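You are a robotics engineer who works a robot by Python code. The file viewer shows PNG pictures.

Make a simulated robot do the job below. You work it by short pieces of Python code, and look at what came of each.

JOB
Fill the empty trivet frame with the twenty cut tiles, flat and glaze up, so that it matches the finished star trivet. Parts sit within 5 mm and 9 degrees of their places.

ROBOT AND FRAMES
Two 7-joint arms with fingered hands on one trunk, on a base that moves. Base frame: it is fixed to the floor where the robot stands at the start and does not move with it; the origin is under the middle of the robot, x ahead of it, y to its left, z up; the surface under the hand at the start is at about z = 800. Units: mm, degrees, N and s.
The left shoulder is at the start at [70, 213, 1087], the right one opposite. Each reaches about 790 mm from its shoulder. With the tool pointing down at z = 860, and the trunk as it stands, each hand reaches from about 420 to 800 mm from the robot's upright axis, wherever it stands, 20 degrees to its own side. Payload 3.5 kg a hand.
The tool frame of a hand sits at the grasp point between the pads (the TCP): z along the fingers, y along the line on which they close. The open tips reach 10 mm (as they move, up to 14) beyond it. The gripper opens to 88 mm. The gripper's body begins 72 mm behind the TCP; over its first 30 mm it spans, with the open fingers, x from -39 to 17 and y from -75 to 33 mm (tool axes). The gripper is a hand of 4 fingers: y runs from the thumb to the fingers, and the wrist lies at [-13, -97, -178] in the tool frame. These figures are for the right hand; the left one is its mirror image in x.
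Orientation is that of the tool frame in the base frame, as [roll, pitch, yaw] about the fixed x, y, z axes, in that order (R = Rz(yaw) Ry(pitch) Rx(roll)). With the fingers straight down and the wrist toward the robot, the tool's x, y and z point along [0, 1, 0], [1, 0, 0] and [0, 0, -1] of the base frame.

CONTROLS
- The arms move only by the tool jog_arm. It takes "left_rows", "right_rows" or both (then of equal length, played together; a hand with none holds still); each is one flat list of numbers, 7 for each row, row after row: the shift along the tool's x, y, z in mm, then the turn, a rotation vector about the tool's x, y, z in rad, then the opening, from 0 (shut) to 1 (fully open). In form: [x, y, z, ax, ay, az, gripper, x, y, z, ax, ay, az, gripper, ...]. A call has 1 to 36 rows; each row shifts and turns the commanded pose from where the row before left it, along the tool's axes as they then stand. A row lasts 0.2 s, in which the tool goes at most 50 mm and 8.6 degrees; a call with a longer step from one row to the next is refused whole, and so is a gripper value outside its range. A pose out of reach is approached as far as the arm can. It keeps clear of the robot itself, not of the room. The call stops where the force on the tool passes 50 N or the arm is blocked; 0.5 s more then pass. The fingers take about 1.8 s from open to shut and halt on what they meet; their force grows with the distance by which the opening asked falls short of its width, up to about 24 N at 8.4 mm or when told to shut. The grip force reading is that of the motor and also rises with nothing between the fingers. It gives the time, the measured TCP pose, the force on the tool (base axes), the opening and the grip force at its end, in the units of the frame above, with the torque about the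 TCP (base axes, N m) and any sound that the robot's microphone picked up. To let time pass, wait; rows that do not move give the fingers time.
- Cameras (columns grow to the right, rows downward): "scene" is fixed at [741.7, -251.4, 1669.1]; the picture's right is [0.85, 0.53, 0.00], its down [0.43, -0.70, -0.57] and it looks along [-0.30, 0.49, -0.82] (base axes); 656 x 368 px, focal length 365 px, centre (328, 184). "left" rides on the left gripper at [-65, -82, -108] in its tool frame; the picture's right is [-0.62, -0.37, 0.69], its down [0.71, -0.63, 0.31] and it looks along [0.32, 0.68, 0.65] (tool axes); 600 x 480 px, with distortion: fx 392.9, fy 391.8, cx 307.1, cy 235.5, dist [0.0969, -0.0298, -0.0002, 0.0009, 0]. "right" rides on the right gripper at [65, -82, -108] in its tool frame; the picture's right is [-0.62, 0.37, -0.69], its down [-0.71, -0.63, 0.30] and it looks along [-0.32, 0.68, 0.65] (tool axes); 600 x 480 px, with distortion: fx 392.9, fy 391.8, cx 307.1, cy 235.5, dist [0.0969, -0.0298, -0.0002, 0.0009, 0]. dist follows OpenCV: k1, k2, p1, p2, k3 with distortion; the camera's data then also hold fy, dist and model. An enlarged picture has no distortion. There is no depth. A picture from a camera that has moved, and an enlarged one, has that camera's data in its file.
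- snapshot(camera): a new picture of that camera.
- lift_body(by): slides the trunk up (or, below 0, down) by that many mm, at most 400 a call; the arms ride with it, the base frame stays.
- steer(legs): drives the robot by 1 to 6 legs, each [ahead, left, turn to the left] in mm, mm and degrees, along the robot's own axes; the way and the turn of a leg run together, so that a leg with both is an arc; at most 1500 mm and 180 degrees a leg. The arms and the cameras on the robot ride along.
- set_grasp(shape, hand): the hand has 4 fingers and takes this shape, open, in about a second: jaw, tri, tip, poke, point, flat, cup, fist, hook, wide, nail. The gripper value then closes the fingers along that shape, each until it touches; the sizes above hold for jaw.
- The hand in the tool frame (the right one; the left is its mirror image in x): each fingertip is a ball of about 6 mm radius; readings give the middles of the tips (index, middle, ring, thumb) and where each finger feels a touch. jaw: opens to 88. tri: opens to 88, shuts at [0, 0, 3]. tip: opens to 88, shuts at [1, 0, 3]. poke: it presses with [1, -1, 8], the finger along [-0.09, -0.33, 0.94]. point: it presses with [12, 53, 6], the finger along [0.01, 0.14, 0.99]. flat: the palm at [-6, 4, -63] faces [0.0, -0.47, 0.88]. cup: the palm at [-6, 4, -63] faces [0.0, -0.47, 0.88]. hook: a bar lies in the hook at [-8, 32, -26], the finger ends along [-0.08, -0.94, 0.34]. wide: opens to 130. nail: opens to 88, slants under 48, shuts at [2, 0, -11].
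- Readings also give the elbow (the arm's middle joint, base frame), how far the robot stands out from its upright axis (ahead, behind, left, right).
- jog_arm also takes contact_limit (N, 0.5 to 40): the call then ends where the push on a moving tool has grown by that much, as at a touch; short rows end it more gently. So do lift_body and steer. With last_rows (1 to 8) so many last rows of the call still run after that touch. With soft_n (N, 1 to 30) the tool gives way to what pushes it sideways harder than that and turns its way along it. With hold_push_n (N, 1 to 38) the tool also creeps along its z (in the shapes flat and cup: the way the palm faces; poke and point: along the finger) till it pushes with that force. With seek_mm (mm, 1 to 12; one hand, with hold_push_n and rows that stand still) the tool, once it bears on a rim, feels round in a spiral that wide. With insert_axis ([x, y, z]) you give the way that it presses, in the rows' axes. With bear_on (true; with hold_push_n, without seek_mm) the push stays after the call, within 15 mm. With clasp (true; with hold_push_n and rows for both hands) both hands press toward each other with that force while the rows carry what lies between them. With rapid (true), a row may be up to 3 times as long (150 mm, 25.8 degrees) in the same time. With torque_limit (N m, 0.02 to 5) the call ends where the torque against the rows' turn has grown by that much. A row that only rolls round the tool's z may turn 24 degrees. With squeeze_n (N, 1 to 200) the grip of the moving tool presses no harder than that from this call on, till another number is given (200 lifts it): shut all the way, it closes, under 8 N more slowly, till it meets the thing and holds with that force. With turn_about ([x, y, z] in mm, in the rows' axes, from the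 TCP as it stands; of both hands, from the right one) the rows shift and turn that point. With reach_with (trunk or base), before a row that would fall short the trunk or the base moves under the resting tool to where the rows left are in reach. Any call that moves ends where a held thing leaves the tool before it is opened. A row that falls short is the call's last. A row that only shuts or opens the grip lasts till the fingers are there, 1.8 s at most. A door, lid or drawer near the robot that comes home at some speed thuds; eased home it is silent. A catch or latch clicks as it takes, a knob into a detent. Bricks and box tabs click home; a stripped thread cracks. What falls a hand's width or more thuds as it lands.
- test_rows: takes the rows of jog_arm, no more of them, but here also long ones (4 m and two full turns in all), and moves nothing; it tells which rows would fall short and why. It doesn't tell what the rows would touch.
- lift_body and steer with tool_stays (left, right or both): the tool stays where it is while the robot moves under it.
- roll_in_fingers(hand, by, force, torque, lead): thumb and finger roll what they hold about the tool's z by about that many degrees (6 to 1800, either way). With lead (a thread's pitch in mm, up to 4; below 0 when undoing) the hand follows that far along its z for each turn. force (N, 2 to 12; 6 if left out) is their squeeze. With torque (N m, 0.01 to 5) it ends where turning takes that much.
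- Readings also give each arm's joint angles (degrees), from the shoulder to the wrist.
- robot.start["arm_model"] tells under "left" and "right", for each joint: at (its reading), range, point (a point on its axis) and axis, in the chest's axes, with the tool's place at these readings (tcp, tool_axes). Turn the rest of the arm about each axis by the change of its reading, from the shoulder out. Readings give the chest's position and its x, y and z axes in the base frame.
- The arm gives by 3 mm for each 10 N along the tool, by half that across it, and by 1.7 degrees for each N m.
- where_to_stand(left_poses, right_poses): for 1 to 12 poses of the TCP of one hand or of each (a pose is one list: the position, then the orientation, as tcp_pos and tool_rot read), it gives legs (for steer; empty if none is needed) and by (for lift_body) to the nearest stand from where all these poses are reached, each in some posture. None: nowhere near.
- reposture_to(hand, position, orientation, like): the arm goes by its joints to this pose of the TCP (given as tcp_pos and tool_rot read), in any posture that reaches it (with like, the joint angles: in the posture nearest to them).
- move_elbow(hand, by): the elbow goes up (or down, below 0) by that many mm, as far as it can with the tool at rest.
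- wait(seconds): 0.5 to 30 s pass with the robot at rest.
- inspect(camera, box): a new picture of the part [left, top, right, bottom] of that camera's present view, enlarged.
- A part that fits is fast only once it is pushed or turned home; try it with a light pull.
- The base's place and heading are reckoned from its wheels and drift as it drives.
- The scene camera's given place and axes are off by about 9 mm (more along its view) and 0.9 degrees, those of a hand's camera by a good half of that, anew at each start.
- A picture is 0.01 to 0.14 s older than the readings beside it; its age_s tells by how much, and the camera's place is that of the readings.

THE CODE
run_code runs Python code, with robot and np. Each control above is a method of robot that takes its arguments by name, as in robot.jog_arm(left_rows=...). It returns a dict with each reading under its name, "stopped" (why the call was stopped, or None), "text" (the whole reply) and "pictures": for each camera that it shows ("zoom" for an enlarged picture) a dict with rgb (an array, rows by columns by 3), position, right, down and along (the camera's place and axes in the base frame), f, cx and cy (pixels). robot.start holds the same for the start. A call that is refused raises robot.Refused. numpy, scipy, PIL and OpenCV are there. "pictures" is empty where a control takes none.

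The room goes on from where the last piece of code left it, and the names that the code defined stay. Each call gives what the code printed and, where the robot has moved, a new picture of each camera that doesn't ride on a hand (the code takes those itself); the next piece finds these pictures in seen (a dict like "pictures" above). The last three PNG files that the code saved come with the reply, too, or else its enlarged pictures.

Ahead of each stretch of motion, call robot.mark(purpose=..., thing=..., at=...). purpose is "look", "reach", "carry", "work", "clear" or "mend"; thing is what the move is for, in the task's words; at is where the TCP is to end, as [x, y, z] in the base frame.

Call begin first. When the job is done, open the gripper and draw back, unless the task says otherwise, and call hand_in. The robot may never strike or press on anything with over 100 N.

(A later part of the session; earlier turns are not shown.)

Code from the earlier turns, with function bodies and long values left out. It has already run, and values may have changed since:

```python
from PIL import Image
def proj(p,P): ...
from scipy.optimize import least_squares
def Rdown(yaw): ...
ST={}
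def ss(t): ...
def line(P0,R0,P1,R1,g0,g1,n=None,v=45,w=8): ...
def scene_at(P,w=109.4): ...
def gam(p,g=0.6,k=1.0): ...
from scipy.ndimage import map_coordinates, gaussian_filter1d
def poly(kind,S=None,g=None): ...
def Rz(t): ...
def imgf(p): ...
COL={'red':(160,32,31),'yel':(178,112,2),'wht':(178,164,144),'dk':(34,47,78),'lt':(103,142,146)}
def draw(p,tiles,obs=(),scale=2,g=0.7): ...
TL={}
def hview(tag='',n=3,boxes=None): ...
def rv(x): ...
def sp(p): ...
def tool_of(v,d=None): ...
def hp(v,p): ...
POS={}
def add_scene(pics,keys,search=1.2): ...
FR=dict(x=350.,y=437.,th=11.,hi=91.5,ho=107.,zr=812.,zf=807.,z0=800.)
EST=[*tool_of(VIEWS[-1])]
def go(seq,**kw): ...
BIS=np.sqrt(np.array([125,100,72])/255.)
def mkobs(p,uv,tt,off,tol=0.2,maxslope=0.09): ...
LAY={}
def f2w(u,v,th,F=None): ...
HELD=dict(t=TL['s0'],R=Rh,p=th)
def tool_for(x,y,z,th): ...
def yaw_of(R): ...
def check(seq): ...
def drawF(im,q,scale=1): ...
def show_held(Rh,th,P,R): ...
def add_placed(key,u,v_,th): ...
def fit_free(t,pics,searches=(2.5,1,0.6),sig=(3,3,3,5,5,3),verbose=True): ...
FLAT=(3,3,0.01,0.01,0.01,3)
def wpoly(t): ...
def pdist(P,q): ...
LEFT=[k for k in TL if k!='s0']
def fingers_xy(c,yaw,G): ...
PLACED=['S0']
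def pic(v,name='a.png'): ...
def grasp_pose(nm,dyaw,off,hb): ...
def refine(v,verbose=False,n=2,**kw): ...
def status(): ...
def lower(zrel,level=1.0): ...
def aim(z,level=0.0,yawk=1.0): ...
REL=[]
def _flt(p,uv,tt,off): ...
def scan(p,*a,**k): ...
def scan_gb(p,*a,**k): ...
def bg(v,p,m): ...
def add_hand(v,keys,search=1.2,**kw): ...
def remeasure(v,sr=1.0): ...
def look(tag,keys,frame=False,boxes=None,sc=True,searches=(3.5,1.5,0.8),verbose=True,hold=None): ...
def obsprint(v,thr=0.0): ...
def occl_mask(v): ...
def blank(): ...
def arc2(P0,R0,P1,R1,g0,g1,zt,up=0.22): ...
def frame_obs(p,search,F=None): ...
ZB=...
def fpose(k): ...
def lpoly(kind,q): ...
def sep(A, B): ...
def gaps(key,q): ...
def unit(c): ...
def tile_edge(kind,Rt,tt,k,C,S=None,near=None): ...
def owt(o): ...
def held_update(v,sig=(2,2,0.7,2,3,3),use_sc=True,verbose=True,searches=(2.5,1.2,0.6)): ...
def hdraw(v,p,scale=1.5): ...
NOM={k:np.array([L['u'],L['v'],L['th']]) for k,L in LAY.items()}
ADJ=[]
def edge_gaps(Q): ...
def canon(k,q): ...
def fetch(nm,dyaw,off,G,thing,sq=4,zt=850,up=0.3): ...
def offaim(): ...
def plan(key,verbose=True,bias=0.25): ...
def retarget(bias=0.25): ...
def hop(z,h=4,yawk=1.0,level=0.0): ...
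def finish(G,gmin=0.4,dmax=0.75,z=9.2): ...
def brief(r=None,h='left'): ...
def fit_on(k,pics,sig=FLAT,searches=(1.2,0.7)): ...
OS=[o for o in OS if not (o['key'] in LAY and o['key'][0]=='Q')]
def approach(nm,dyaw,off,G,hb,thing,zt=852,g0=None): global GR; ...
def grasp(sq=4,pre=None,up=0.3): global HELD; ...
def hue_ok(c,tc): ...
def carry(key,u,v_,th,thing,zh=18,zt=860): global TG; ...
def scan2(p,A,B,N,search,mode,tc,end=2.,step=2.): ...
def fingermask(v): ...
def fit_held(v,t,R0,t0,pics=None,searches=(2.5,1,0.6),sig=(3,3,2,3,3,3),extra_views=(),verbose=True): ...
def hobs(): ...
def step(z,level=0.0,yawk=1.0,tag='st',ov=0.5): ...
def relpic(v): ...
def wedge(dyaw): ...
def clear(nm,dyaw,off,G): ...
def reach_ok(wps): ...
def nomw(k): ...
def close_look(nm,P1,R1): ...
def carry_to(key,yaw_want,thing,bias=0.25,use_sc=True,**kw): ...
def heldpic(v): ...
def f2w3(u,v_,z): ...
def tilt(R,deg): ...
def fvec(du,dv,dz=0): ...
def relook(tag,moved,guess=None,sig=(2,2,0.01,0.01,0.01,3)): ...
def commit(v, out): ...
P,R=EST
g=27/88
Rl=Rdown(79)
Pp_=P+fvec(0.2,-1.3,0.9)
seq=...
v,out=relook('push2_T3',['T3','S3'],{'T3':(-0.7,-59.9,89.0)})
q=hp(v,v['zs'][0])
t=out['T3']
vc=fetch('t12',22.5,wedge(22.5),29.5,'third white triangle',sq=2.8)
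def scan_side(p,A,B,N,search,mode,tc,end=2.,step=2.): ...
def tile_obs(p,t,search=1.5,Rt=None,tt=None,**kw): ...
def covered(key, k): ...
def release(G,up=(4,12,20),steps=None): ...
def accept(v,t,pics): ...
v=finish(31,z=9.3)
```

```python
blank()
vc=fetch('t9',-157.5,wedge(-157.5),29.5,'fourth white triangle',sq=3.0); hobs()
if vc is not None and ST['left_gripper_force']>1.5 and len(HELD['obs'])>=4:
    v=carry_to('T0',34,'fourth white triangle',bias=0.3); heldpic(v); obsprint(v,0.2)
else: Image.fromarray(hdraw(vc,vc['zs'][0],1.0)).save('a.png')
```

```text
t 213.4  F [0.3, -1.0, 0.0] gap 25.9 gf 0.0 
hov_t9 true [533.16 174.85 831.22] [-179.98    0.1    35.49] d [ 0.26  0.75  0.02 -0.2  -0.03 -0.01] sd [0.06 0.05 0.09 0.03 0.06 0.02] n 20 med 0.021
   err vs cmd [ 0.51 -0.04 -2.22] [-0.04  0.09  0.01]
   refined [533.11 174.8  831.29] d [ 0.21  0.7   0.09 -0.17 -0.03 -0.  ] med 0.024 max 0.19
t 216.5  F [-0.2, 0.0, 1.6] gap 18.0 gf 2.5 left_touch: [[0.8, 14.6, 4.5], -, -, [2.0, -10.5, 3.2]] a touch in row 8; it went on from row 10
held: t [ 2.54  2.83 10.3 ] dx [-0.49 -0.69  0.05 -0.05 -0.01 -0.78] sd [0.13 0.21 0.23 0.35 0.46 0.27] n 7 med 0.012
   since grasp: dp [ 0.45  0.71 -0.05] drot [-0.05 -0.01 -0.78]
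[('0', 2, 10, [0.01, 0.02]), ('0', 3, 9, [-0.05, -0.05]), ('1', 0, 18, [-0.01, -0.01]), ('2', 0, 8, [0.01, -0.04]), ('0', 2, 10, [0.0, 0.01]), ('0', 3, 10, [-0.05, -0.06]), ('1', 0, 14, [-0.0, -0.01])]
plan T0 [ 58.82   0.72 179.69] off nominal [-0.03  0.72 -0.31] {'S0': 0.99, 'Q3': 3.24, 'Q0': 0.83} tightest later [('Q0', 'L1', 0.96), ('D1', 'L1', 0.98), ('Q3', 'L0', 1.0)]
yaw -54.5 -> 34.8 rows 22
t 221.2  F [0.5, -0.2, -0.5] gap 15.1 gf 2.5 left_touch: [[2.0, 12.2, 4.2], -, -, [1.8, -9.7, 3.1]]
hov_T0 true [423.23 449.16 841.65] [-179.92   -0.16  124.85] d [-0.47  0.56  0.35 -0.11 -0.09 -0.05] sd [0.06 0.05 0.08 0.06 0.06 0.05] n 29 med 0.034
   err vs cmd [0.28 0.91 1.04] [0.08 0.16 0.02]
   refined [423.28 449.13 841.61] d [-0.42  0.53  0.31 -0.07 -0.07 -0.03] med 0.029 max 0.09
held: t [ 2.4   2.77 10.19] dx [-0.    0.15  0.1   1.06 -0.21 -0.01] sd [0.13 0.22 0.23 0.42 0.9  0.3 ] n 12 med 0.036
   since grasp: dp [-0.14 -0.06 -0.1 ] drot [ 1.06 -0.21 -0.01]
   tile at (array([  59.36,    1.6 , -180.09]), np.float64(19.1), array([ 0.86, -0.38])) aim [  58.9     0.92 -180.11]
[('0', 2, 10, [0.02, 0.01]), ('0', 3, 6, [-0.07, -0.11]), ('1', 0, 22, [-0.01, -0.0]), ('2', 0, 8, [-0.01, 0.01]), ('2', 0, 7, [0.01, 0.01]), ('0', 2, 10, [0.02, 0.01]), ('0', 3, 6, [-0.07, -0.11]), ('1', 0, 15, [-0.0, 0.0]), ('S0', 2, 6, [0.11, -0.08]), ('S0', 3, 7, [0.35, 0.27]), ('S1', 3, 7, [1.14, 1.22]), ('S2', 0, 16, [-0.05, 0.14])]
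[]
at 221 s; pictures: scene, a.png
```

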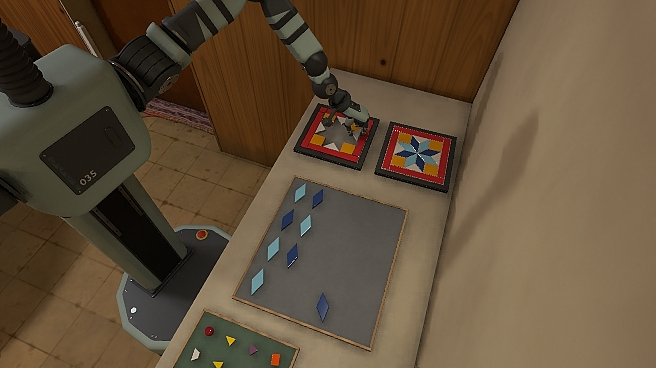

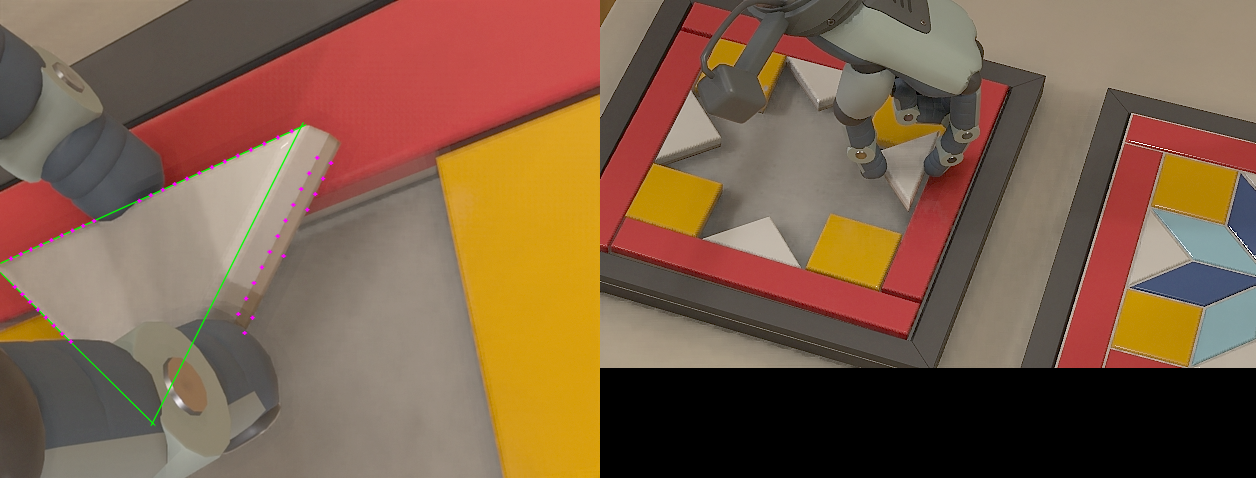

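```python
blank()
TG['v']-=0.6; TG['u']+=0.2
v=finish(31,z=9.4); relpic(v)
for k in PLACED: print(k,(canon(k,fpose(k))-NOM[k]).round(2),end='; ')
```

```text
side step [ 0.01 -0.81 -9.7 ]
t 222.3  F [-0.4, 0.6, -0.6] gap 15.1 gf 2.9 left_touch: [[1.7, 11.9, 4.1], -, -, [2.2, -10.0, 2.5]]
st_T0 true [422.59 448.33 831.77] [-179.89   -0.2   124.85] d [ 0.19  0.03 -0.53 -0.09 -0.05 -0.05] sd [0.05 0.05 0.08 0.07 0.06 0.05] n 26 med 0.023
   err vs cmd [-0.7   0.   -0.14] [-0.01  0.02  0.01]
held: t [ 2.42  2.83 10.26] dx [-0.05 -0.05 -0.06 -0.02  0.17  0.01] sd [0.12 0.21 0.21 0.37 0.73 0.28] n 12 med 0.027
   since grasp: dp [-0.12  0.   -0.04] drot [ 1.03 -0.03  0.01]
   tile at (array([  58.56,    1.  , -180.09]), np.float64(9.2), array([ 0.84, -0.22])) aim [  59.1     0.32 -180.11]
   off aim [-0.54  0.68  0.02] z 9.2 gaps expected {'S0': 1.32, 'Q3': 3.34, 'Q0': 0.74}
   side step [ 0.37 -0.31  0.  ]
t 223.0  F [0.3, -0.3, 0.8] gap 15.1 gf 3.4 left_touch: [[1.0, 13.0, 4.8], -, -, [1.7, -10.5, 3.4]]
st_T0 true [422.74 448.22 830.99] [-179.95   -0.2   124.85] d [ 1.04  0.82 -0.81 -0.1  -0.02 -0.05] sd [0.05 0.05 0.08 0.07 0.06 0.05] n 26 med 0.026
   err vs cmd [-0.22  0.19 -0.79] [ 0.04 -0.05  0.01]
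held: t [ 2.46  2.81 10.28] dx [ 0.03 -0.02 -0.02  0.01  0.05 -0.02] sd [0.12 0.21 0.21 0.37 0.72 0.27] n 12 med 0.029
   since grasp: dp [-0.09 -0.02 -0.01] drot [ 1.04  0.02 -0.02]
   tile at (array([  58.66,    0.88, -180.1 ]), np.float64(8.39), array([ 0.82, -0.12])) aim [  59.1     0.32 -180.11]
   off aim [-0.44  0.56  0.01] z 8.39 gaps expected {'S0': 1.23, 'Q3': 3.22, 'Q0': 0.86}
t 225.9  F [0.1, 0.0, 0.1] gap 29.8 gf 0.0 
rel_T0 true [422.83 447.78 851.79] [-179.95   -0.15  124.83] d [-0.27 -0.22 -0.51 -0.15 -0.04 -0.07] sd [0.06 0.04 0.09 0.07 0.06 0.04] n 32 med 0.038
   err vs cmd [ 0.09 -0.44  0.8 ] [-0.05 -0.03 -0.02]
T0 uvth [  58.37    0.82 -180.67] dz,tilt [-0.29 -0.17 -0.01] sd [0.09 0.19 0.22 0.43 0.71 0.23] n 11 med 0.004
   refined [422.87 447.78 851.74] d [-0.23 -0.22 -0.56 -0.1  -0.04 -0.04] med 0.022 max 0.18
   rests at [  58.26    0.6  -180.72] off nominal [-0.59  0.6  -0.72] shift on release (tool xy, deg) [-0.1  -0.47] -0.62
[]
   gaps {'S0': 1.41, 'Q3': 3.09, 'Q0': 1.01}
S0 [-0.05  0.49 -0.37]; S2 [-0.25 -0.79 -0.33]; S3 [-0.53 -0.15 -0.61]; S1 [0.18 0.73 0.14]; Q3 [-0.31 -0.49 -0.67]; Q2 [-1.11 -0.36 -1.04]; Q0 [ 0.03 -0.4   0.01]; Q1 [0.22 1.55 0.47]; T2 [-0.59  0.56  0.24]; T3 [ 0.12 -1.01 -0.78]; T1 [-1.47  1.72  0.52]; T0 [-0.59  0.6  -0.72];
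at 226 s; pictures: scene, a.png
```

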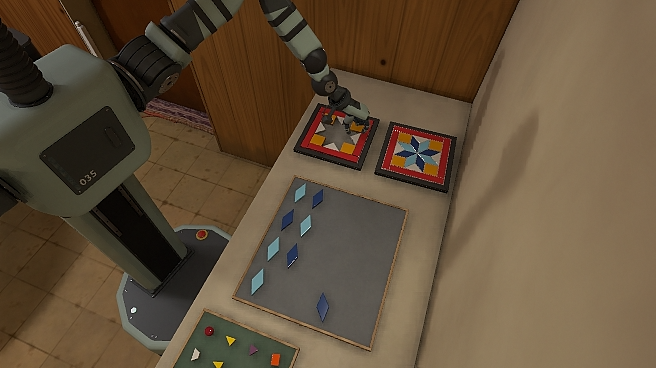

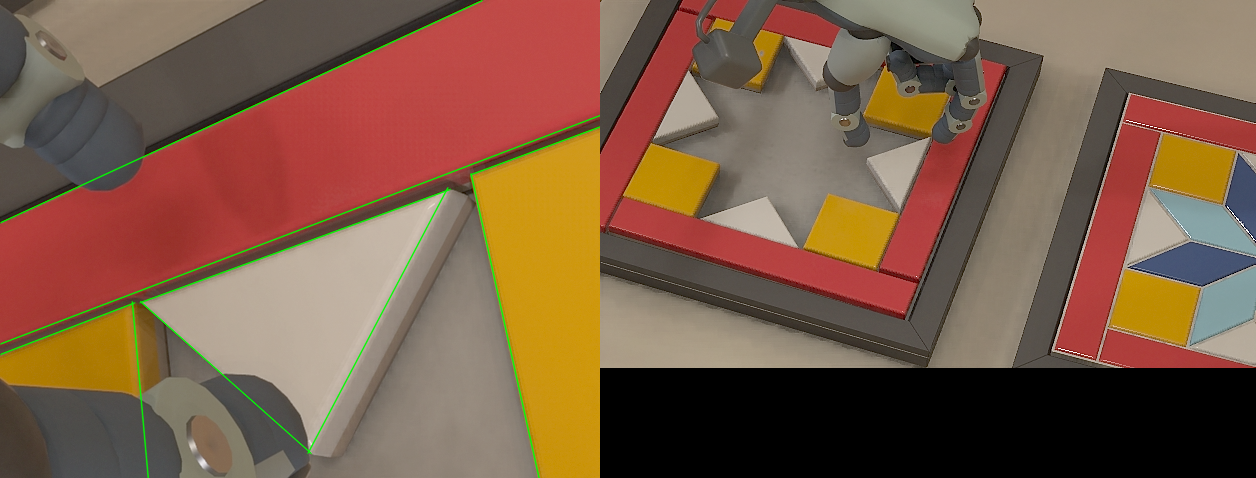

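```python
blank()
def fullplan(over={}):
    free=[k for k in LAY if k not in PLACED]; fixed={k:canon(k,fpose(k)) for k in PLACED}; fixed.update({k:NOM[k]+np.array(d) for k,d in over.items()})
    act=np.array([a in free or b in free for a,_,b,_ in ADJ])
    def Qof(x): Q=dict(fixed); Q.update({k:NOM[k]+d for k,d in zip(free,x.reshape(-1,3))}); return Q
    def f(x): g=edge_gaps(Qof(x)); return np.r_[np.exp(-(g[act]-1.2)/0.6).ravel(),x*0.15]
    s_=least_squares(f,np.zeros(3*len(free)),bounds=(-2.4,2.4)); Q=Qof(s_.x); g=edge_gaps(Q)
    print({k:(Q[k]-NOM[k]).round(1).tolist() for k in free}); print([(a+b,round(float(x.min()),2)) for (a,_,b,_),x,c in zip(ADJ,g,act) if c]); print('mean',g[act].mean().round(2),'min',g[act].min().round(2))
fullplan()
fullplan({'Q0':(1.2,1.8,0)})
def rh_off(dyaw): return np.zeros(2)
for nm in LEFT:
    t=TL[nm]; print(nm,round(t['x']),round(t['y']),[(round((t['th']+dy+180)%360-180),clear(nm,dy,np.zeros(2),33)) for dy in (-112.5,-67.5)])
```

```text
{'D0': [-1.9, -0.3, -0.3], 'L0': [0.1, -0.4, -0.4], 'D1': [0.2, -0.1, 0.2], 'L1': [0.1, 2.4, 0.4], 'D2': [-0.0, 0.2, -0.2], 'L2': [-0.8, 0.8, -0.3], 'D3': [-0.5, -0.1, -0.4], 'L3': [-0.7, -1.1, -0.4]}
[('Q0D0', 1.02), ('Q0L1', 0.99), ('D0T0', 1.21), ('L0T0', 1.18), ('D0L0', 1.12), ('L1D0', 1.17), ('Q3L0', 1.03), ('L0D3', 1.26), ('Q1D1', 0.96), ('Q1L2', 1.54), ('D1T1', 1.11), ('L1T1', 1.68), ('D1L1', 0.97), ('D1L2', 1.09), ('Q2D2', 1.5), ('Q2L3', 1.21), ('D2T2', 1.49), ('L2T2', 1.09), ('D2L2', 1.65), ('D2L3', 1.56), ('Q3D3', 1.29), ('D3T3', 1.19), ('L3T3', 1.49), ('L3D3', 1.32)]
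mean 1.37 min 0.96
{'D0': [-0.2, 1.2, 0.2], 'L0': [-0.4, 0.3, -0.9], 'D1': [0.5, -0.4, 0.4], 'L1': [0.7, 2.4, 0.3], 'D2': [-0.0, 0.2, -0.2], 'L2': [-0.7, 0.8, -0.2], 'D3': [-0.4, -0.0, -0.6], 'L3': [-0.7, -1.1, -0.4]}
[('Q0D0', 1.59), ('Q0L1', 1.58), ('D0T0', 1.1), ('L0T0', 1.29), ('D0L0', 1.46), ('L1D0', 1.24), ('Q3L0', 1.57), ('L0D3', 1.27), ('Q1D1', 1.25), ('Q1L2', 1.57), ('D1T1', 1.18), ('L1T1', 2.08), ('D1L1', 1.25), ('D1L2', 1.09), ('Q2D2', 1.52), ('Q2L3', 1.24), ('D2T2', 1.5), ('L2T2', 1.12), ('D2L2', 1.66), ('D2L3', 1.55), ('Q3D3', 1.37), ('D3T3', 1.3), ('L3T3', 1.52), ('L3D3', 1.32)]
mean 1.51 min 1.09
d3 607 -40 [(9, [(37.7, 'rim', 2.9), (38.6, 'rim', 2.4)]), (54, [(53.8, 'rim', 2.9), (22.0, 'rim', 2.4)])]
d13 476 28 [(-6, [(53.1, 'l17', 2.9), (9.9, 'l17', 2.4)]), (39, [(42.4, 'l14', 2.9), (12.5, 'l17', 2.4)])]
l14 458 116 [(-10, [(46.2, 'd13', 2.9), (11.0, 'd18', 2.4)]), (35, [(45.3, 'd16', 2.9), (11.2, 'd18', 2.4)])]
l15 443 -71 [(-9, [(34.0, 'rim', 2.9), (7.5, 'rim', 2.4)]), (36, [(43.3, 'l17', 2.9), (8.2, 'rim', 2.4)])]
d16 440 204 [(-15, [(43.3, 'l14', 2.9), (12.8, 'l19', 2.4)]), (30, [(37.3, 'rim', 2.9), (9.8, 'l19', 2.4)])]
l17 425 17 [(-9, [(12.1, 'd13', 2.9), (7.4, 'rim', 2.4)]), (36, [(13.4, 'd13', 2.9), (7.9, 'rim', 2.4)])]
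d18 407 106 [(-15, [(14.0, 'l14', 2.9), (8.1, 'rim', 2.4)]), (30, [(11.8, 'l14', 2.9), (6.8, 'rim', 2.4)])]
l19 389 194 [(-14, [(14.2, 'd16', 2.9), (7.6, 'rim', 2.4)]), (31, [(11.7, 'd16', 2.9), (6.6, 'rim', 2.4)])]
at 226 s; pictures: none, as the robot has not moved
```

```python
blank()
def plan(key,verbose=True,bias=0.25):
    free=[k for k in LAY if k not in PLACED or k==key]; fixed={k:canon(k,fpose(k)) for k in PLACED if k!=key}
    act=np.array([a in free or b in free for a,_,b,_ in ADJ]); now=np.array([(a==key and b in fixed) or (b==key and a in fixed) for a,_,b,_ in ADJ])
    def Qof(x): Q=dict(fixed); Q.update({k:NOM[k]+d for k,d in zip(free,x.reshape(-1,3))}); return Q
    def f(x): g=edge_gaps(Qof(x)); return np.r_[np.exp(-(g[act]+np.where(now,bias,0)[act,None]-1.2)/0.6).ravel(),x*0.15]
    s_=least_squares(f,np.zeros(3*len(free)),bounds=(-2.8,2.8)); Q=Qof(s_.x); g=edge_gaps(Q)
    if verbose: print('plan',key,Q[key].round(2),'off nominal',(Q[key]-NOM[key]).round(2),gaps(key,Q[key]),'tightest later',[(ADJ[i][0],ADJ[i][2],round(float(g[i].min()),2)) for i in np.argsort(np.where(act&~now,g.min(1),9))[:3] if act[i] and not now[i]])
    return Q[key]
SHIFT=np.array([-0.05,-0.25,-0.25])
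ZB[0]=[265,215,465,375]
vc=fetch('d16',-112.5,(0.0,0.2),33,'first dark blue diamond',sq=3.5); hobs()
if vc is not None and ST['left_gripper_force']>1.5 and len(HELD['obs'])>=4:
    v=carry_to('D1',12,'first dark blue diamond',bias=0.45); heldpic(v); obsprint(v,0.25)
else: Image.fromarray(hdraw(vc,vc['zs'][0],1.0)).save('a.png')
```

```text
t 228.8  F [0.6, -0.7, 0.5] gap 31.2 gf 0.1 
hov_d16 true [440.5  203.12 833.42] [179.98  -0.25  74.97] d [-0.2   0.52  0.52  0.01 -0.13  0.07] sd [0.09 0.06 0.14 0.07 0.09 0.05] n 32 med 0.039
   err vs cmd [ 0.47 -1.02 -0.06] [ 0.23 -0.09  0.34]
   refined [440.51 203.09 833.42] d [-0.19  0.49  0.52 -0.   -0.07  0.05] med 0.035 max 0.3
t 231.9  F [-0.3, 1.1, -0.3] gap 22.9 gf 3.5 left_touch: [[-0.1, 14.1, 2.4], -, -, [0.0, -13.0, 3.1]] a touch in row 6; it went on from row 10
held: t [ 1.24  0.21 10.34] dx [ 0.99 -0.86  0.01  0.32  0.06  0.8 ] sd [0.14 0.26 0.25 0.44 0.49 0.5 ] n 6 med 0.046
   since grasp: dp [ 1.24  0.41 -0.01] drot [0.32 0.06 0.8 ]
[('1', 2, 17, [0.04, -0.01]), ('1', 3, 11, [0.12, 0.05]), ('2', 0, 12, [-0.05, 0.04]), ('1', 2, 16, [0.03, -0.02]), ('1', 3, 14, [-0.11, -0.2]), ('2', 0, 12, [-0.04, 0.05])]
plan D1 [-14.21  34.72 112.7 ] off nominal [-0.06  0.58  0.2 ] {'S1': 2.04, 'Q1': 0.67, 'T1': 0.81} tightest later [('Q0', 'D0', 1.0), ('Q3', 'L0', 1.05), ('D0', 'L0', 1.1)]
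yaw -15.4 -> 11.3 rows 15
t 235.2  F [1.0, 0.2, 0.4] gap 21.7 gf 3.2 left_touch: [[-0.1, 14.2, 3.0], -, -, [-0.4, -13.6, 2.2]]
hov_D1 true [346.83 469.85 841.03] [-179.95    0.28  100.91] d [-0.07  0.25 -0.47  0.1   0.07  0.01] sd [0.04 0.03 0.05 0.03 0.03 0.02] n 60 med 0.032
   err vs cmd [1.14 0.74 0.36] [-0.29 -0.01 -0.41]
   refined [346.83 469.86 841.02] d [-0.07  0.26 -0.48  0.1   0.06  0.  ] med 0.029 max 0.1
held: t [ 1.08  0.13 10.07] dx [-0.11  0.14  0.27 -0.52  1.93 -2.31] sd [0.1  0.11 0.12 0.51 0.36 0.28] n 18 med 0.043
   since grasp: dp [-0.16 -0.09 -0.27] drot [-0.52  1.93 -2.31]
   tile at (array([-12.77,  35.06, 110.24]), np.float64(18.58), array([-0.1 ,  2.25])) aim [ -13.96   34.77 -247.05]
[('1', 2, 17, [-0.01, -0.02]), ('1', 3, 10, [0.1, 0.13]), ('2', 0, 14, [-0.01, -0.01]), ('3', 0, 7, [0.03, -0.04]), ('1', 2, 5, [0.0, -0.0]), ('1', 3, 4, [-0.25, -0.25]), ('2', 0, 7, [0.01, 0.04]), ('3', 0, 4, [-0.01, -0.05]), ('1', 2, 16, [-0.02, -0.04]), ('1', 3, 9, [0.1, 0.12]), ('2', 0, 15, [-0.02, -0.02]), ('3', 0, 4, [0.04, 0.0]), ('S0', 0, 13, [-0.05, 0.25]), ('S1', 2, 8, [0.57, 0.62]), ('S1', 3, 6, [-0.98, -0.91]), ('S2', 2, 9, [0.25, 0.48]), ('S2', 3, 4, [-0.96, -0.64]), ('S3', 0, 16, [0.01, 0.17])]
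[]
at 235 s; pictures: scene, a.png
```

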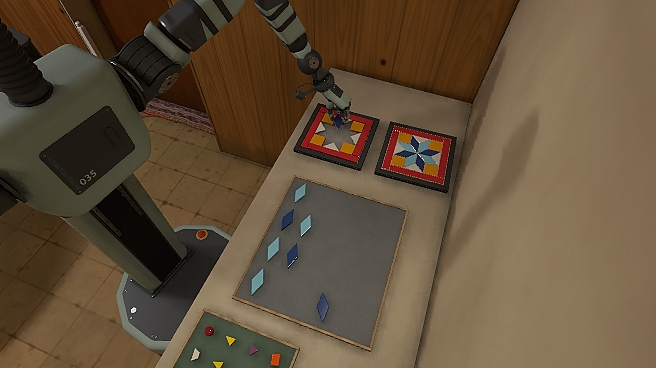

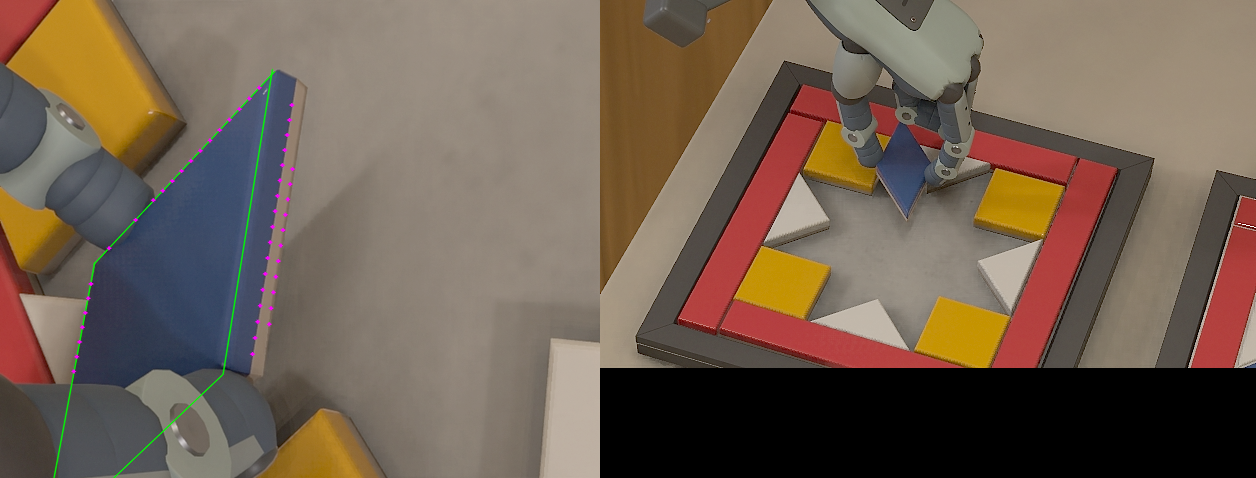

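```python
_to=tile_obs
def tile_obs(p,t,search=1.5,Rt=None,tt=None,**kw):
    out=_to(p,t,search,Rt,tt,**kw)
    return [o for o in out if o['near']==0] if p['position'][2]>1500 else out
held_update(v,sig=(1,1,0.4,2,2,2),searches=(0.8,0.6)); status()
held_update(v,sig=(1,1,0.4,2,2,2),searches=(0.8,0.6),use_sc=False); status()
held_update(v,sig=(1,1,0.4,2,2,2),searches=(0.8,0.6)); status(); hobs()
a=hdraw(vc,vc['zs'][0],1.3)[:620,:520]; b=hdraw(v,v['zs'][0],1.3)[:620,:520]
Image.fromarray(np.hstack([a,b])).save('a.png')
```

```text
held: t [ 1.11  0.27 10.19] dx [-0.03 -0.14 -0.13  0.24 -0.59  0.41] sd [0.11 0.18 0.19 0.54 0.68 0.55] n 14 med 0.026
   since grasp: dp [-0.14  0.05 -0.14] drot [-0.29  1.34 -1.9 ]
   tile at (array([-12.62,  35.08, 110.65]), np.float64(18.45), array([0.15, 1.66])) aim [ -13.96   34.77 -247.05]
held: t [ 1.14  0.3  10.22] dx [ 0.02 -0.04 -0.03  0.05 -0.03 -0.03] sd [0.12 0.37 0.35 0.61 1.06 0.93] n 12 med 0.021
   since grasp: dp [-0.11  0.09 -0.12] drot [-0.24  1.31 -1.93]
   tile at (array([-12.59,  35.11, 110.62]), np.float64(18.42), array([0.19, 1.63])) aim [ -13.96   34.77 -247.05]
held: t [ 1.14  0.32 10.25] dx [-0.01 -0.02 -0.03  0.01 -0.19  0.22] sd [0.11 0.18 0.19 0.54 0.68 0.55] n 14 med 0.025
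   since grasp: dp [-0.1   0.11 -0.08] drot [-0.23  1.11 -1.71]
   tile at (array([-12.57,  35.11, 110.84]), np.float64(18.39), array([0.21, 1.44])) aim [ -13.96   34.77 -247.05]
[('1', 2, 17, [-0.01, 0.01]), ('1', 3, 9, [0.09, 0.14]), ('2', 0, 14, [0.0, -0.01]), ('3', 0, 7, [0.01, -0.02]), ('1', 2, 5, [0.03, 0.04]), ('1', 3, 5, [-0.23, -0.23]), ('2', 0, 7, [0.02, 0.05]), ('3', 0, 4, [-0.01, -0.03]), ('1', 2, 16, [-0.02, -0.01]), ('1', 3, 10, [0.1, 0.14]), ('2', 0, 15, [-0.0, -0.01]), ('3', 0, 4, [0.01, -0.0]), ('S0', 0, 13, [0.01, 0.08]), ('S3', 0, 16, [0.08, 0.19])]
at 235 s; pictures: a.png
```

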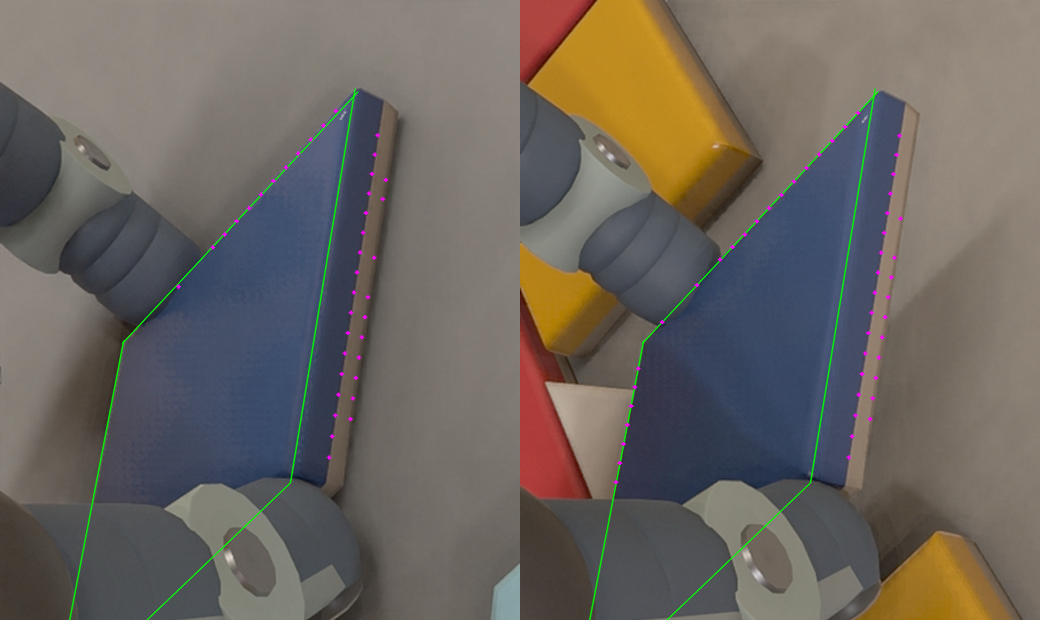

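```python
blank()
def owt(o): return min(1,np.sqrt(o['n']/10))*{0:1,1:0.2,2:0.8,3:0.25}[int(o.get('near',0))]*(0.25 if o.get('typ')=='it' else (0.2 if o.get('typ')=='ob' else 1))
for sg in (0.05,0.4,3):
    HELD.update(R=HELD['R0'],p=HELD['p0']); held_update(v,sig=(1,1,0.3,sg,sg,2),searches=(0.8,0.6)); status()
    print('cost',round(sum((o['res']**2).sum()*owt(o)**2 for o in HELD['obs'])*100,1),[(('S' if o['sc'] else '')+str(o['k']),o['near'],o['res'].round(2).tolist()) for o in HELD['obs'] if o['near']!=3])
```

```text
held: t [ 1.23  0.54 10.48] dx [-0.14 -0.29 -0.14  0.    0.   -0.81] sd [0.11 0.11 0.13 0.05 0.05 0.18] n 14 med 0.027
   since grasp: dp [-0.01  0.32  0.15] drot [ 0.    0.   -0.81]
   tile at (array([-12.35,  35.2 , 111.74]), np.float64(18.16), array([0.47, 0.33])) aim [ -13.96   34.77 -247.05]
cost 8.1 [('1', 2, [0.0, 0.03]), ('2', 0, [0.01, -0.02]), ('3', 0, [0.0, -0.0]), ('1', 2, [0.06, 0.06]), ('2', 0, [0.04, 0.05]), ('3', 0, [0.0, 0.0]), ('1', 2, [-0.01, 0.02]), ('2', 0, [0.01, -0.02]), ('3', 0, [0.0, 0.01]), ('S0', 0, [0.15, 0.0]), ('S3', 0, [0.16, 0.13])]
held: t [ 1.22  0.51 10.46] dx [-0.14 -0.27 -0.12 -0.    0.14 -0.92] sd [0.11 0.14 0.15 0.32 0.35 0.33] n 14 med 0.026
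   since grasp: dp [-0.02  0.3   0.12] drot [-0.    0.14 -0.92]
   tile at (array([-12.38,  35.18, 111.62]), np.float64(18.19), array([0.46, 0.47])) aim [ -13.96   34.77 -247.05]
cost 7.2 [('1', 2, [-0.0, 0.03]), ('2', 0, [0.01, -0.02]), ('3', 0, [-0.0, -0.01]), ('1', 2, [0.05, 0.06]), ('2', 0, [0.04, 0.05]), ('3', 0, [-0.0, -0.0]), ('1', 2, [-0.01, 0.01]), ('2', 0, [0.01, -0.02]), ('3', 0, [-0.0, 0.0]), ('S0', 0, [0.12, 0.02]), ('S3', 0, [0.15, 0.14])]
held: t [ 1.22  0.48 10.44] dx [-0.13 -0.24 -0.1  -0.2   0.48 -1.16] sd [0.11 0.17 0.17 0.62 0.72 0.57] n 14 med 0.026
   since grasp: dp [-0.03  0.27  0.1 ] drot [-0.2   0.48 -1.16]
   tile at (array([-12.41,  35.18, 111.38]), np.float64(18.21), array([0.25, 0.81])) aim [ -13.96   34.77 -247.05]
cost 6.5 [('1', 2, [0.01, 0.02]), ('2', 0, [0.01, -0.01]), ('3', 0, [0.0, -0.02]), ('1', 2, [0.04, 0.04]), ('2', 0, [0.03, 0.05]), ('3', 0, [-0.01, -0.02]), ('1', 2, [-0.0, 0.0]), ('2', 0, [0.01, -0.02]), ('3', 0, [0.01, -0.0]), ('S0', 0, [0.04, 0.1]), ('S3', 0, [0.14, 0.15])]
at 235 s; pictures: none, as the robot has not moved
```

```python
blank()
def held_now(v,verbose=True):
    HELD.update(R=HELD['R0'],p=HELD['p0']); held_update(v,sig=(1.2,1.2,0.25,0.3,0.3,2),searches=(1.0,0.7,0.5),verbose=verbose)
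def close_look(nm,P1,R1):
    v=hview('cl_'+nm,boxes=ZB[:1]+ZB[-1:]); v['skip']=True; v['keys']=[]; EST[:]=P1,R1; v['P'],v['R']=P1,R1
    HELD['p'][2]=10.35; held_update(v,use_sc=False,sig=(2,2,0.1,0.05,0.05,3)); HELD['R0'],HELD['p0']=HELD['R'],HELD['p']
    return v
def step(z,level=0.0,yawk=1.0,tag='st',ov=0.5):
    P1,R1=aim(z,level,yawk); P0,R0=EST; dz=P0[2]-P1[2]; d=(P1-P0)[:2]; n=np.linalg.norm(d)
    P1[:2]=P0[:2]+d*max(n-ov,0.55*n)/max(n,1e-6); print('   side step',(P1-P0).round(2))
    seq=[(np.r_[(P0[:2]+P1[:2])/2,P0[2]-dz*0.2],R1,0),(P1+[0,0,dz*0.5],R1,0),(P1+[0,0,dz*0.15],R1,0),(P1,R1,0),(P1,R1,0)] if dz>3 else [(P1+[0,0,dz*0.5],R1,0),(P1,R1,0),(P1,R1,0)]
    go(seq); v=look(tag+'_'+TG['key'],PLACED+LEFT,frame=True,hold=True); v['skip']=True; held_now(v); status(); return v
def offaim():
    h=show_held(HELD['R'],HELD['p'],*EST); d=h[0]-np.array([TG['u'],TG['v'],TG['th']]); d[2]=(d[2]+45)%90-45
    g=gaps(TG['key'],h[0]+0.5*TG.get('shift',0)); print('   off aim',d.round(2),'z',h[1],'gaps at entry',g); return d,h[1],min(g.values()) if g else 9
def carry_to(key,yaw_want,thing,bias=0.25,**kw):
    q=plan(key,bias=bias); per={'sq':90,'rh':180,'st':180,'tr':360}[LAY[key]['kind']]; best=None
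    for j in range(-4,5):
        th_=q[2]+j*per; y_=yaw_of(Rz(th_+FR['th'])@HELD['R'].T)
        if abs(th_)<=360 and (best is None or abs((y_-yaw_want+180)%360-180)<best[0]): best=(abs((y_-yaw_want+180)%360-180),th_,y_)
    d=(Rz(-FR['th'])@Rdown(best[2]))[:2,:2]@SHIFT[:2]
    v=carry(key,q[0]-d[0],q[1]-d[1],best[1]-SHIFT[2],thing,zh=18,**kw)
    if v is None: return None
    TG['final']=np.array([q[0],q[1],best[1]]); TG['shift']=np.r_[d,SHIFT[2]]
    refine(v,n=1); held_now(v); status(); retarget(bias); return v
HELD['R0']=HELD['R0']@rv([-0.32,-0.06,-0.8]); held_now(v); status()
v=step(9.4); d,z,g=offaim()
```

```text
held: t [ 1.24  0.54 10.49] dx [-0.13 -0.3  -0.15  0.09  0.15 -0.04] sd [0.11 0.12 0.13 0.26 0.27 0.28] n 14 med 0.029
   since grasp: dp [-0.    0.32  0.15] drot [ 0.09  0.15 -0.04]
   tile at (array([-12.35,  35.21, 111.7 ]), np.float64(18.16), array([0.23, 0.41])) aim [ -13.96   34.77 -247.05]
   side step [-1.01 -0.53 -8.76]
t 236.4  F [-0.3, 0.4, -0.3] gap 22.0 gf 4.1 left_touch: [[0.3, 15.1, 3.1], -, -, [-0.2, -13.0, 3.4]]
st_D1 true [346.36 468.99 831.57] [-179.9     0.34  102.39] d [ 0.46  0.19  1.47 -0.04 -0.01 -0.01] sd [0.04 0.03 0.05 0.03 0.03 0.02] n 55 med 0.024
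   err vs cmd [ 0.54 -0.34 -0.69] [-0.06  0.05  0.23]
held: t [ 1.43  0.71 10.41] dx [-0.02 -0.53 -0.07  0.22  0.08  1.05] sd [0.11 0.13 0.14 0.27 0.27 0.28] n 14 med 0.039
   since grasp: dp [0.19 0.49 0.07] drot [0.22 0.08 1.05]
   tile at (array([-12.87,  34.65, 114.28]), np.float64(8.79), array([0.44, 0.36])) aim [ -13.96   34.77 -247.05]
   off aim [ 1.09 -0.12  1.33] z 8.79 gaps at entry {'S1': 2.49, 'Q1': 1.22, 'T1': 0.05}
at 236 s; pictures: scene
```

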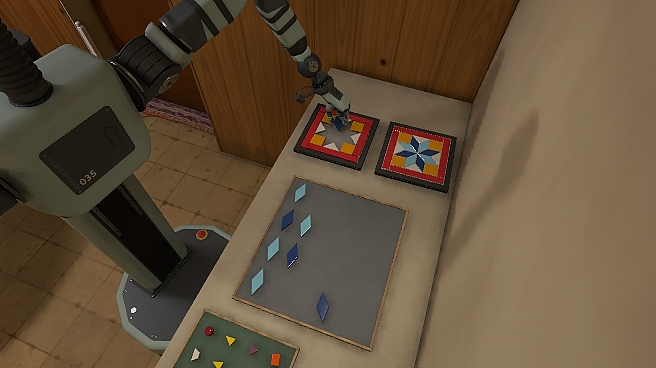

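```python
blank()
def dorelease(G):
    v,t,pics,a=release(G)
    if a is not None and abs(a[2][2])<1.0 and np.abs(a[2][3:5]).max()<3:
        accept(v,t,pics); obsprint(v,0.25); print('   gaps',gaps(TG['key'],fpose(TG['key'])))
    else: print('CHECK THIS TILE')
    relpic(v); return v
v=step(9.4,ov=0.2); d,z,g=offaim()
if g>0.35 and np.hypot(*d[:2])<0.9 and abs(d[2])<1: v=dorelease(34)
```

```text
side step [-0.93 -0.08  0.61]
t 237.1  F [-0.4, -0.2, -0.2] gap 22.2 gf 3.7 left_touch: [[-0.1, 15.0, 3.1], -, -, [-0.3, -13.3, 3.1]]
st_D1 true [345.71 468.65 831.6 ] [-179.83    0.34  101.02] d [-0.79  0.05  0.8  -0.03 -0.04  0.02] sd [0.04 0.03 0.05 0.03 0.02 0.02] n 54 med 0.023
   err vs cmd [ 0.28 -0.26 -0.58] [-0.01  0.07 -0.05]
held: t [ 1.48  0.92 10.38] dx [-0.05 -0.74 -0.04  0.3   0.11  1.83] sd [0.11 0.12 0.14 0.27 0.27 0.29] n 14 med 0.053
   since grasp: dp [0.24 0.7  0.04] drot [0.3  0.11 1.83]
   tile at (array([-13.34,  34.49, 113.69]), np.float64(8.84), array([0.59, 0.35])) aim [ -13.96   34.77 -247.05]
   off aim [ 0.62 -0.28  0.74] z 8.84 gaps at entry {'S1': 2.5, 'Q1': 1.08, 'T1': 0.53}
t 239.5  F [0.3, 0.5, 0.2] gap 30.8 gf 0.0 
rel_D1 true [345.78 468.7  852.07] [-179.85    0.38  101.04] d [-0.62 -1.   -0.43  0.03 -0.05  0.04] sd [0.03 0.04 0.05 0.03 0.03 0.02] n 68 med 0.031
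   err vs cmd [0.07 0.05 0.47] [-0.04 -0.03  0.02]
D1 uvth [-14.29  33.75 113.82] dz,tilt [0.57 0.48 0.73] sd [0.1  0.1  0.14 0.59 0.51 0.31] n 12 med 0.014
   refined [345.81 468.74 852.08] d [-0.59 -0.96 -0.42  0.03 -0.04  0.04] med 0.026 max 0.22
   rests at [-13.88  33.98 114.38] off nominal [ 0.26 -0.16  1.88] shift on release (tool xy, deg) [-0.52 -0.53] 0.69
[]
   gaps {'S1': 3.2, 'Q1': 0.2, 'T1': 1.09}
at 240 s; pictures: scene, a.png
```

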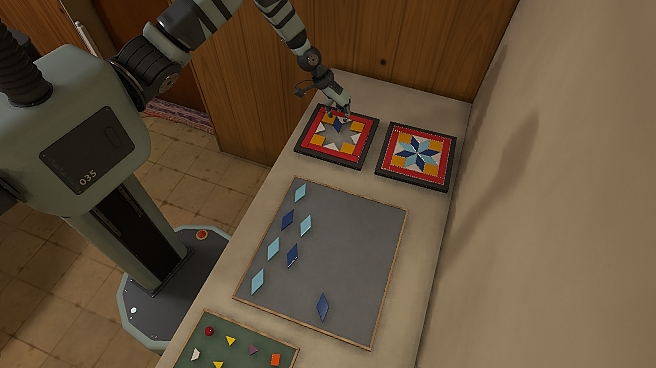

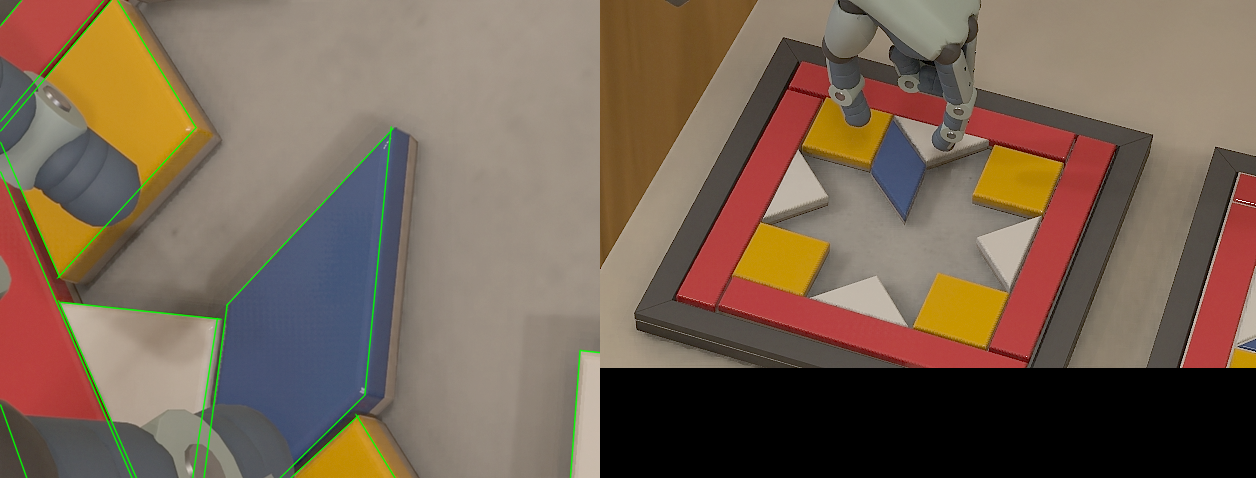

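```python
blank()
def seat(key,gap=0.15):
    fixed={k:canon(k,fpose(k)) for k in PLACED if k!=key}; Q=dict(NOM); Q.update(fixed)
    idx=[i for i,(a,_,b,_) in enumerate(ADJ) if (a==key and b[0] in 'QT') or (b==key and a[0] in 'QT')]
    def f(x): Q[key]=NOM[key]+x; return (edge_gaps(Q)[idx]-gap).ravel()
    return least_squares(f,np.zeros(3)).x
SE={k:seat(k,0.25) for k in ('D0','D1','D2','D3')}; print({k:x.round(2) for k,x in SE.items()})
def holes(over):
    Q=dict(NOM); Q.update({k:canon(k,fpose(k)) for k in PLACED}); Q.update({k:NOM[k]+d for k,d in over.items()})
    for key in ('L0','L1','L2','L3'):
        if key in PLACED: continue
        idx=[i for i,(a,_,b,_) in enumerate(ADJ) if key in (a,b)]
        def f(x): Q[key]=NOM[key]+x; return np.r_[np.exp(-(edge_gaps(Q)[idx]-1.2)/0.5).ravel(),x*0.03]
        x=least_squares(f,np.zeros(3),bounds=(-3.5,3.5)).x; f(x); print('  ',key,x.round(2),[(ADJ[i][0]+ADJ[i][2],edge_gaps(Q)[i].round(1).tolist()) for i in idx])
holes(SE); print('D1 as it lies'); holes({k:x for k,x in SE.items() if k!='D1'})
# finger room for a pinch across the inner point, contacts d from the point
tipx=poly('rh')[0,0]
for d in (28,31,34):
    for op in (0,2.5):
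        out=[]
        for key in ('D0','D1','D2','D3'):
            q=NOM[key]+SE[key]
            for sgn in (1,-1):
                r_=6.8; c=np.array([-tipx+d*0.924-r_*0.383,sgn*(d*0.383+r_*0.924+op)]); c=Rz(q[2])[:2,:2]@c+q[:2]
                out.append(round(min(pdist(lpoly(LAY[k]['kind'],fpose(k)),c) for k in PLACED if k!=key)-7,1))
        print(d,op,[float(x) for x in out])
```

```text
{'D0': array([ 0.61,  0.53, -0.35]), 'D1': array([-0.5 ,  1.87,  0.49]), 'D2': array([-3.45, -1.25, -0.41]), 'D3': array([ 0.67, -2.68, -0.73])}
   L0 [-1.05  0.1  -0.36] [('L0T0', [1.8, 1.6]), ('D0L0', [1.5, 1.5]), ('Q3L0', [1.4, 1.6]), ('L0D3', [1.9, 1.6])]
   L1 [-0.22  1.6   0.76] [('Q0L1', [1.3, 1.8]), ('L1D0', [2.5, 1.8]), ('L1T1', [2.0, 1.9]), ('D1L1', [1.3, 1.5])]
   L2 [ 0.7  -0.02 -0.32] [('Q1L2', [2.9, 2.3]), ('D1L2', [2.1, 1.5]), ('L2T2', [1.6, 1.9]), ('D2L2', [2.3, 2.4])]
   L3 [-0.09  0.41 -0.51] [('Q2L3', [1.8, 2.1]), ('D2L3', [2.3, 2.3]), ('L3T3', [2.4, 2.2]), ('L3D3', [2.0, 1.9])]
D1 as it lies
   L0 [-1.05  0.1  -0.36] [('L0T0', [1.8, 1.6]), ('D0L0', [1.5, 1.5]), ('Q3L0', [1.4, 1.6]), ('L0D3', [1.9, 1.6])]
   L1 [0.14 2.08 1.76] [('Q0L1', [0.8, 2.0]), ('L1D0', [2.7, 1.3]), ('L1T1', [2.1, 1.2]), ('D1L1', [1.0, 1.0])]
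   L2 [ 0.49 -0.52 -0.21] [('Q1L2', [3.4, 2.9]), ('D1L2', [2.4, 1.0]), ('L2T2', [1.1, 1.3]), ('D2L2', [1.8, 2.0])]
   L3 [-0.09  0.41 -0.51] [('Q2L3', [1.8, 2.1]), ('D2L3', [2.3, 2.3]), ('L3T3', [2.4, 2.2]), ('L3D3', [2.0, 1.9])]
28 0 [5.2, 5.2, 5.8, 6.2, 3.2, 2.8, 3.3, 4.7]
28 2.5 [5.8, 5.9, 6.5, 6.8, 3.7, 3.3, 3.9, 5.3]
31 0 [2.8, 2.8, 3.4, 3.8, 0.7, 0.2, 0.8, 2.2]
31 2.5 [3.7, 3.7, 4.3, 4.7, 1.6, 1.2, 1.7, 3.2]
34 0 [0.6, 0.7, 1.3, 1.6, -1.5, -1.9, -1.3, 0.1]
34 2.5 [1.6, 1.6, 2.2, 2.6, -0.5, -0.9, -0.4, 1.0]
at 240 s; pictures: none, as the robot has not moved
```

```python
blank()
def inner_grip(t,yaw,d=27):
    # TCP for a pinch across the rhombus point that faces 'toward' (world xy)
    R=Rdown(yaw); ax=Rz(t['th'])[:,0]; c=np.array([t['x'],t['y'],0]); 
    if ax[:2]@(np.array([FR['x'],FR['y']])-c[:2])<0: ax=-ax
    return c+ax*(tipx-(d*0.924-2.0)),R
t=POS['D1']; Pg,Rg=inner_grip(t,t['th']-90); Pg[2]=FR['zf']+11.2; print(Pg,yaw_of(Rg)); g=26/88
P0,R0=EST; seq=line(P0,R0,Pg+[0,0,14],Rg,31/88,g,n=5)+[(Pg+[0,0,z],Rg,g) for z in (7,2.5,0.5,0.5)]
if check(seq):
    robot.mark(purpose='work',thing='first dark blue diamond, snug into its notch',at=[float(x) for x in Pg])
    go(seq); v=look('seat0_D1',PLACED+LEFT,frame=True,hold=False); v['skip']=True; print('hb',EST[0][2]-FR['zf'],'off',EST[1].T@(EST[0]-Pg)); obsprint(v,0.25); relpic(v)
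```

```text
[353.29597098 459.46595509 823.57961273] 36.042434499458246
t 241.4  F [-0.1, -0.3, -0.5] gap 24.2 gf 0.1 
seat0_D1 true [352.64 459.63 824.06] [179.66   0.12 126.16] d [-0.86 -0.57  0.86  0.08  0.02 -0.14] sd [0.04 0.05 0.06 0.04 0.03 0.03] n 44 med 0.034
   err vs cmd [-0.66  0.16 -0.02] [ 0.1  -0.35  0.12]
hb 11.678551784149136 off [ 0.51614734 -0.43084725 -0.48220618]
[('D1', 3, 0, 5, [0.3, 0.27]), ('S3', 1, 0, 22, [-0.09, -0.46]), ('D1', 3, 0, 4, [0.28, 0.26])]
at 241 s; pictures: scene, a.png
```

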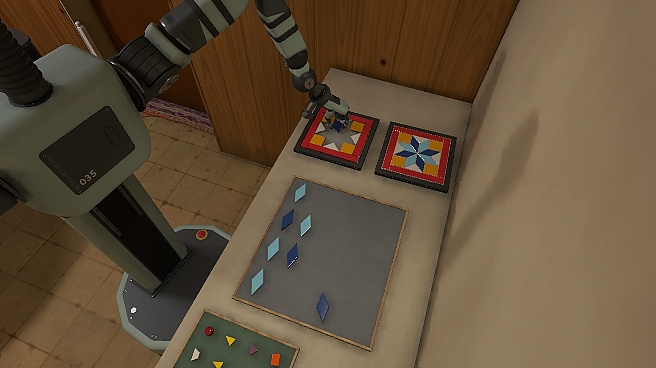

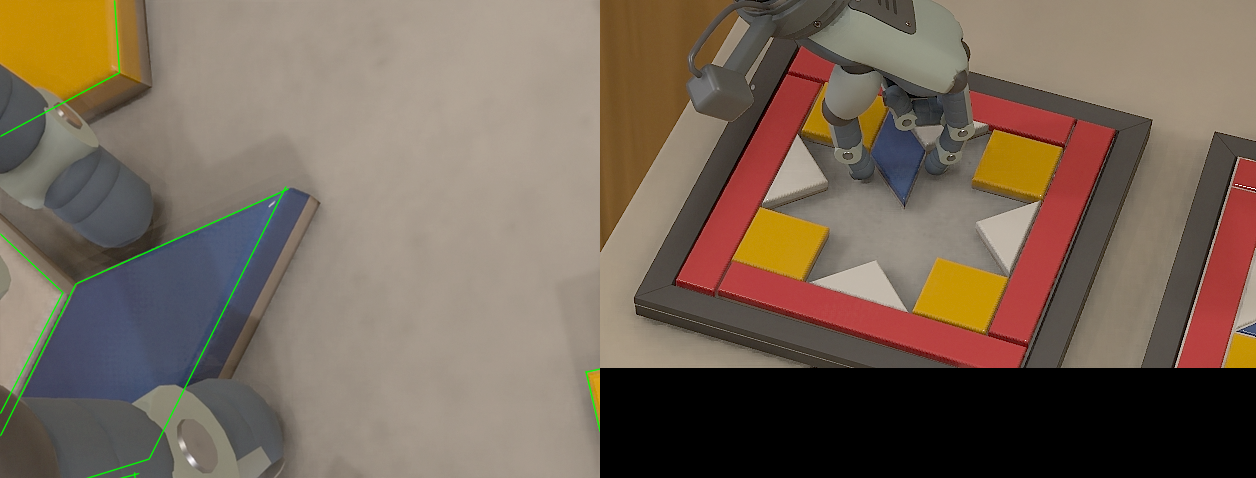

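```python
blank()
P,R=EST; t=POS['D1']; HELD=dict(t=t,R=R.T@Rz(t['th']),p=R.T@(np.array([t['x'],t['y'],t['z']])-P)); HELD['R0'],HELD['p0']=HELD['R'],HELD['p']
d=fvec(-1.0,2.1); R1=Rz(-1.4)@R; Pd=P+[0,0,-0.5]
go([(Pd,R,g),(Pd,R,0),(Pd+d*0.4,Rz(-0.6)@R,0),(Pd+d*0.8,R1,0),(Pd+d,R1,0),(Pd+d,R1,0)],squeeze_n=3)
v=look('seat1_D1',[k for k in PLACED if k!='D1']+LEFT,frame=True,hold=True); v['skip']=True; obsprint(v,0.25)
def fit_here(v,key,guess,searches=(1.5,0.8,0.6)):
    t=dict(POS[key]) if key in POS else dict(name=key,kind=LAY[key]['kind'],col=LAY[key]['col'],z=FR['zf'],plane='zf')
    t['x'],t['y'],t['th']=f2w(*guess); m=fingermask(v); keep=POS.get(key); POS[key]=t
    a=fit_free(t,[bg(v,p,m) for p in v['zs']]+[sp(v['sc'])],searches=searches,sig=(2,2,0.01,0.01,0.01,3))
    t.update(x=a[0][0],y=a[0][1],th=a[1]); q=fpose(key); print('   off nominal',(canon(key,q)-NOM[key]).round(2),gaps(key,q))
    if keep is not None: POS[key]=keep
    return t
t=fit_here(v,'D1',NOM['D1']+SE['D1'])
q=hp(v,v['zs'][0]); Image.fromarray(draw(q,[t,POS['T1'],POS['Q1']],scale=1,g=0.6)).save('a.png')
```

```text
t 243.1  F [0.6, -0.2, 1.2] gap 9.5 gf 2.6 left_touch: [[0.8, 8.7, 3.4], -, -, [1.8, -11.5, 3.9]]
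seat1_D1 true [351.75 461.31 824.24] [179.84   0.1  124.58] d [ 0.95  0.21 -1.16  0.09 -0.13 -0.02] sd [0.06 0.05 0.06 0.04 0.03 0.03] n 37 med 0.035
   err vs cmd [ 0.52 -0.17  0.68] [-0.08  0.16 -0.18]
[('S3', 1, 0, 15, [-0.07, -0.4])]
D1 uvth [-16.31  35.93 111.94] dz,tilt [ 0. -0. -0.] sd [0.1  0.05 0.01 0.01 0.01 0.13] n 7 med 0.043
   off nominal [-2.17  1.79 -0.56] {'S1': 0.65, 'Q1': -1.52, 'T1': 0.89}
at 243 s; pictures: scene, a.png
```

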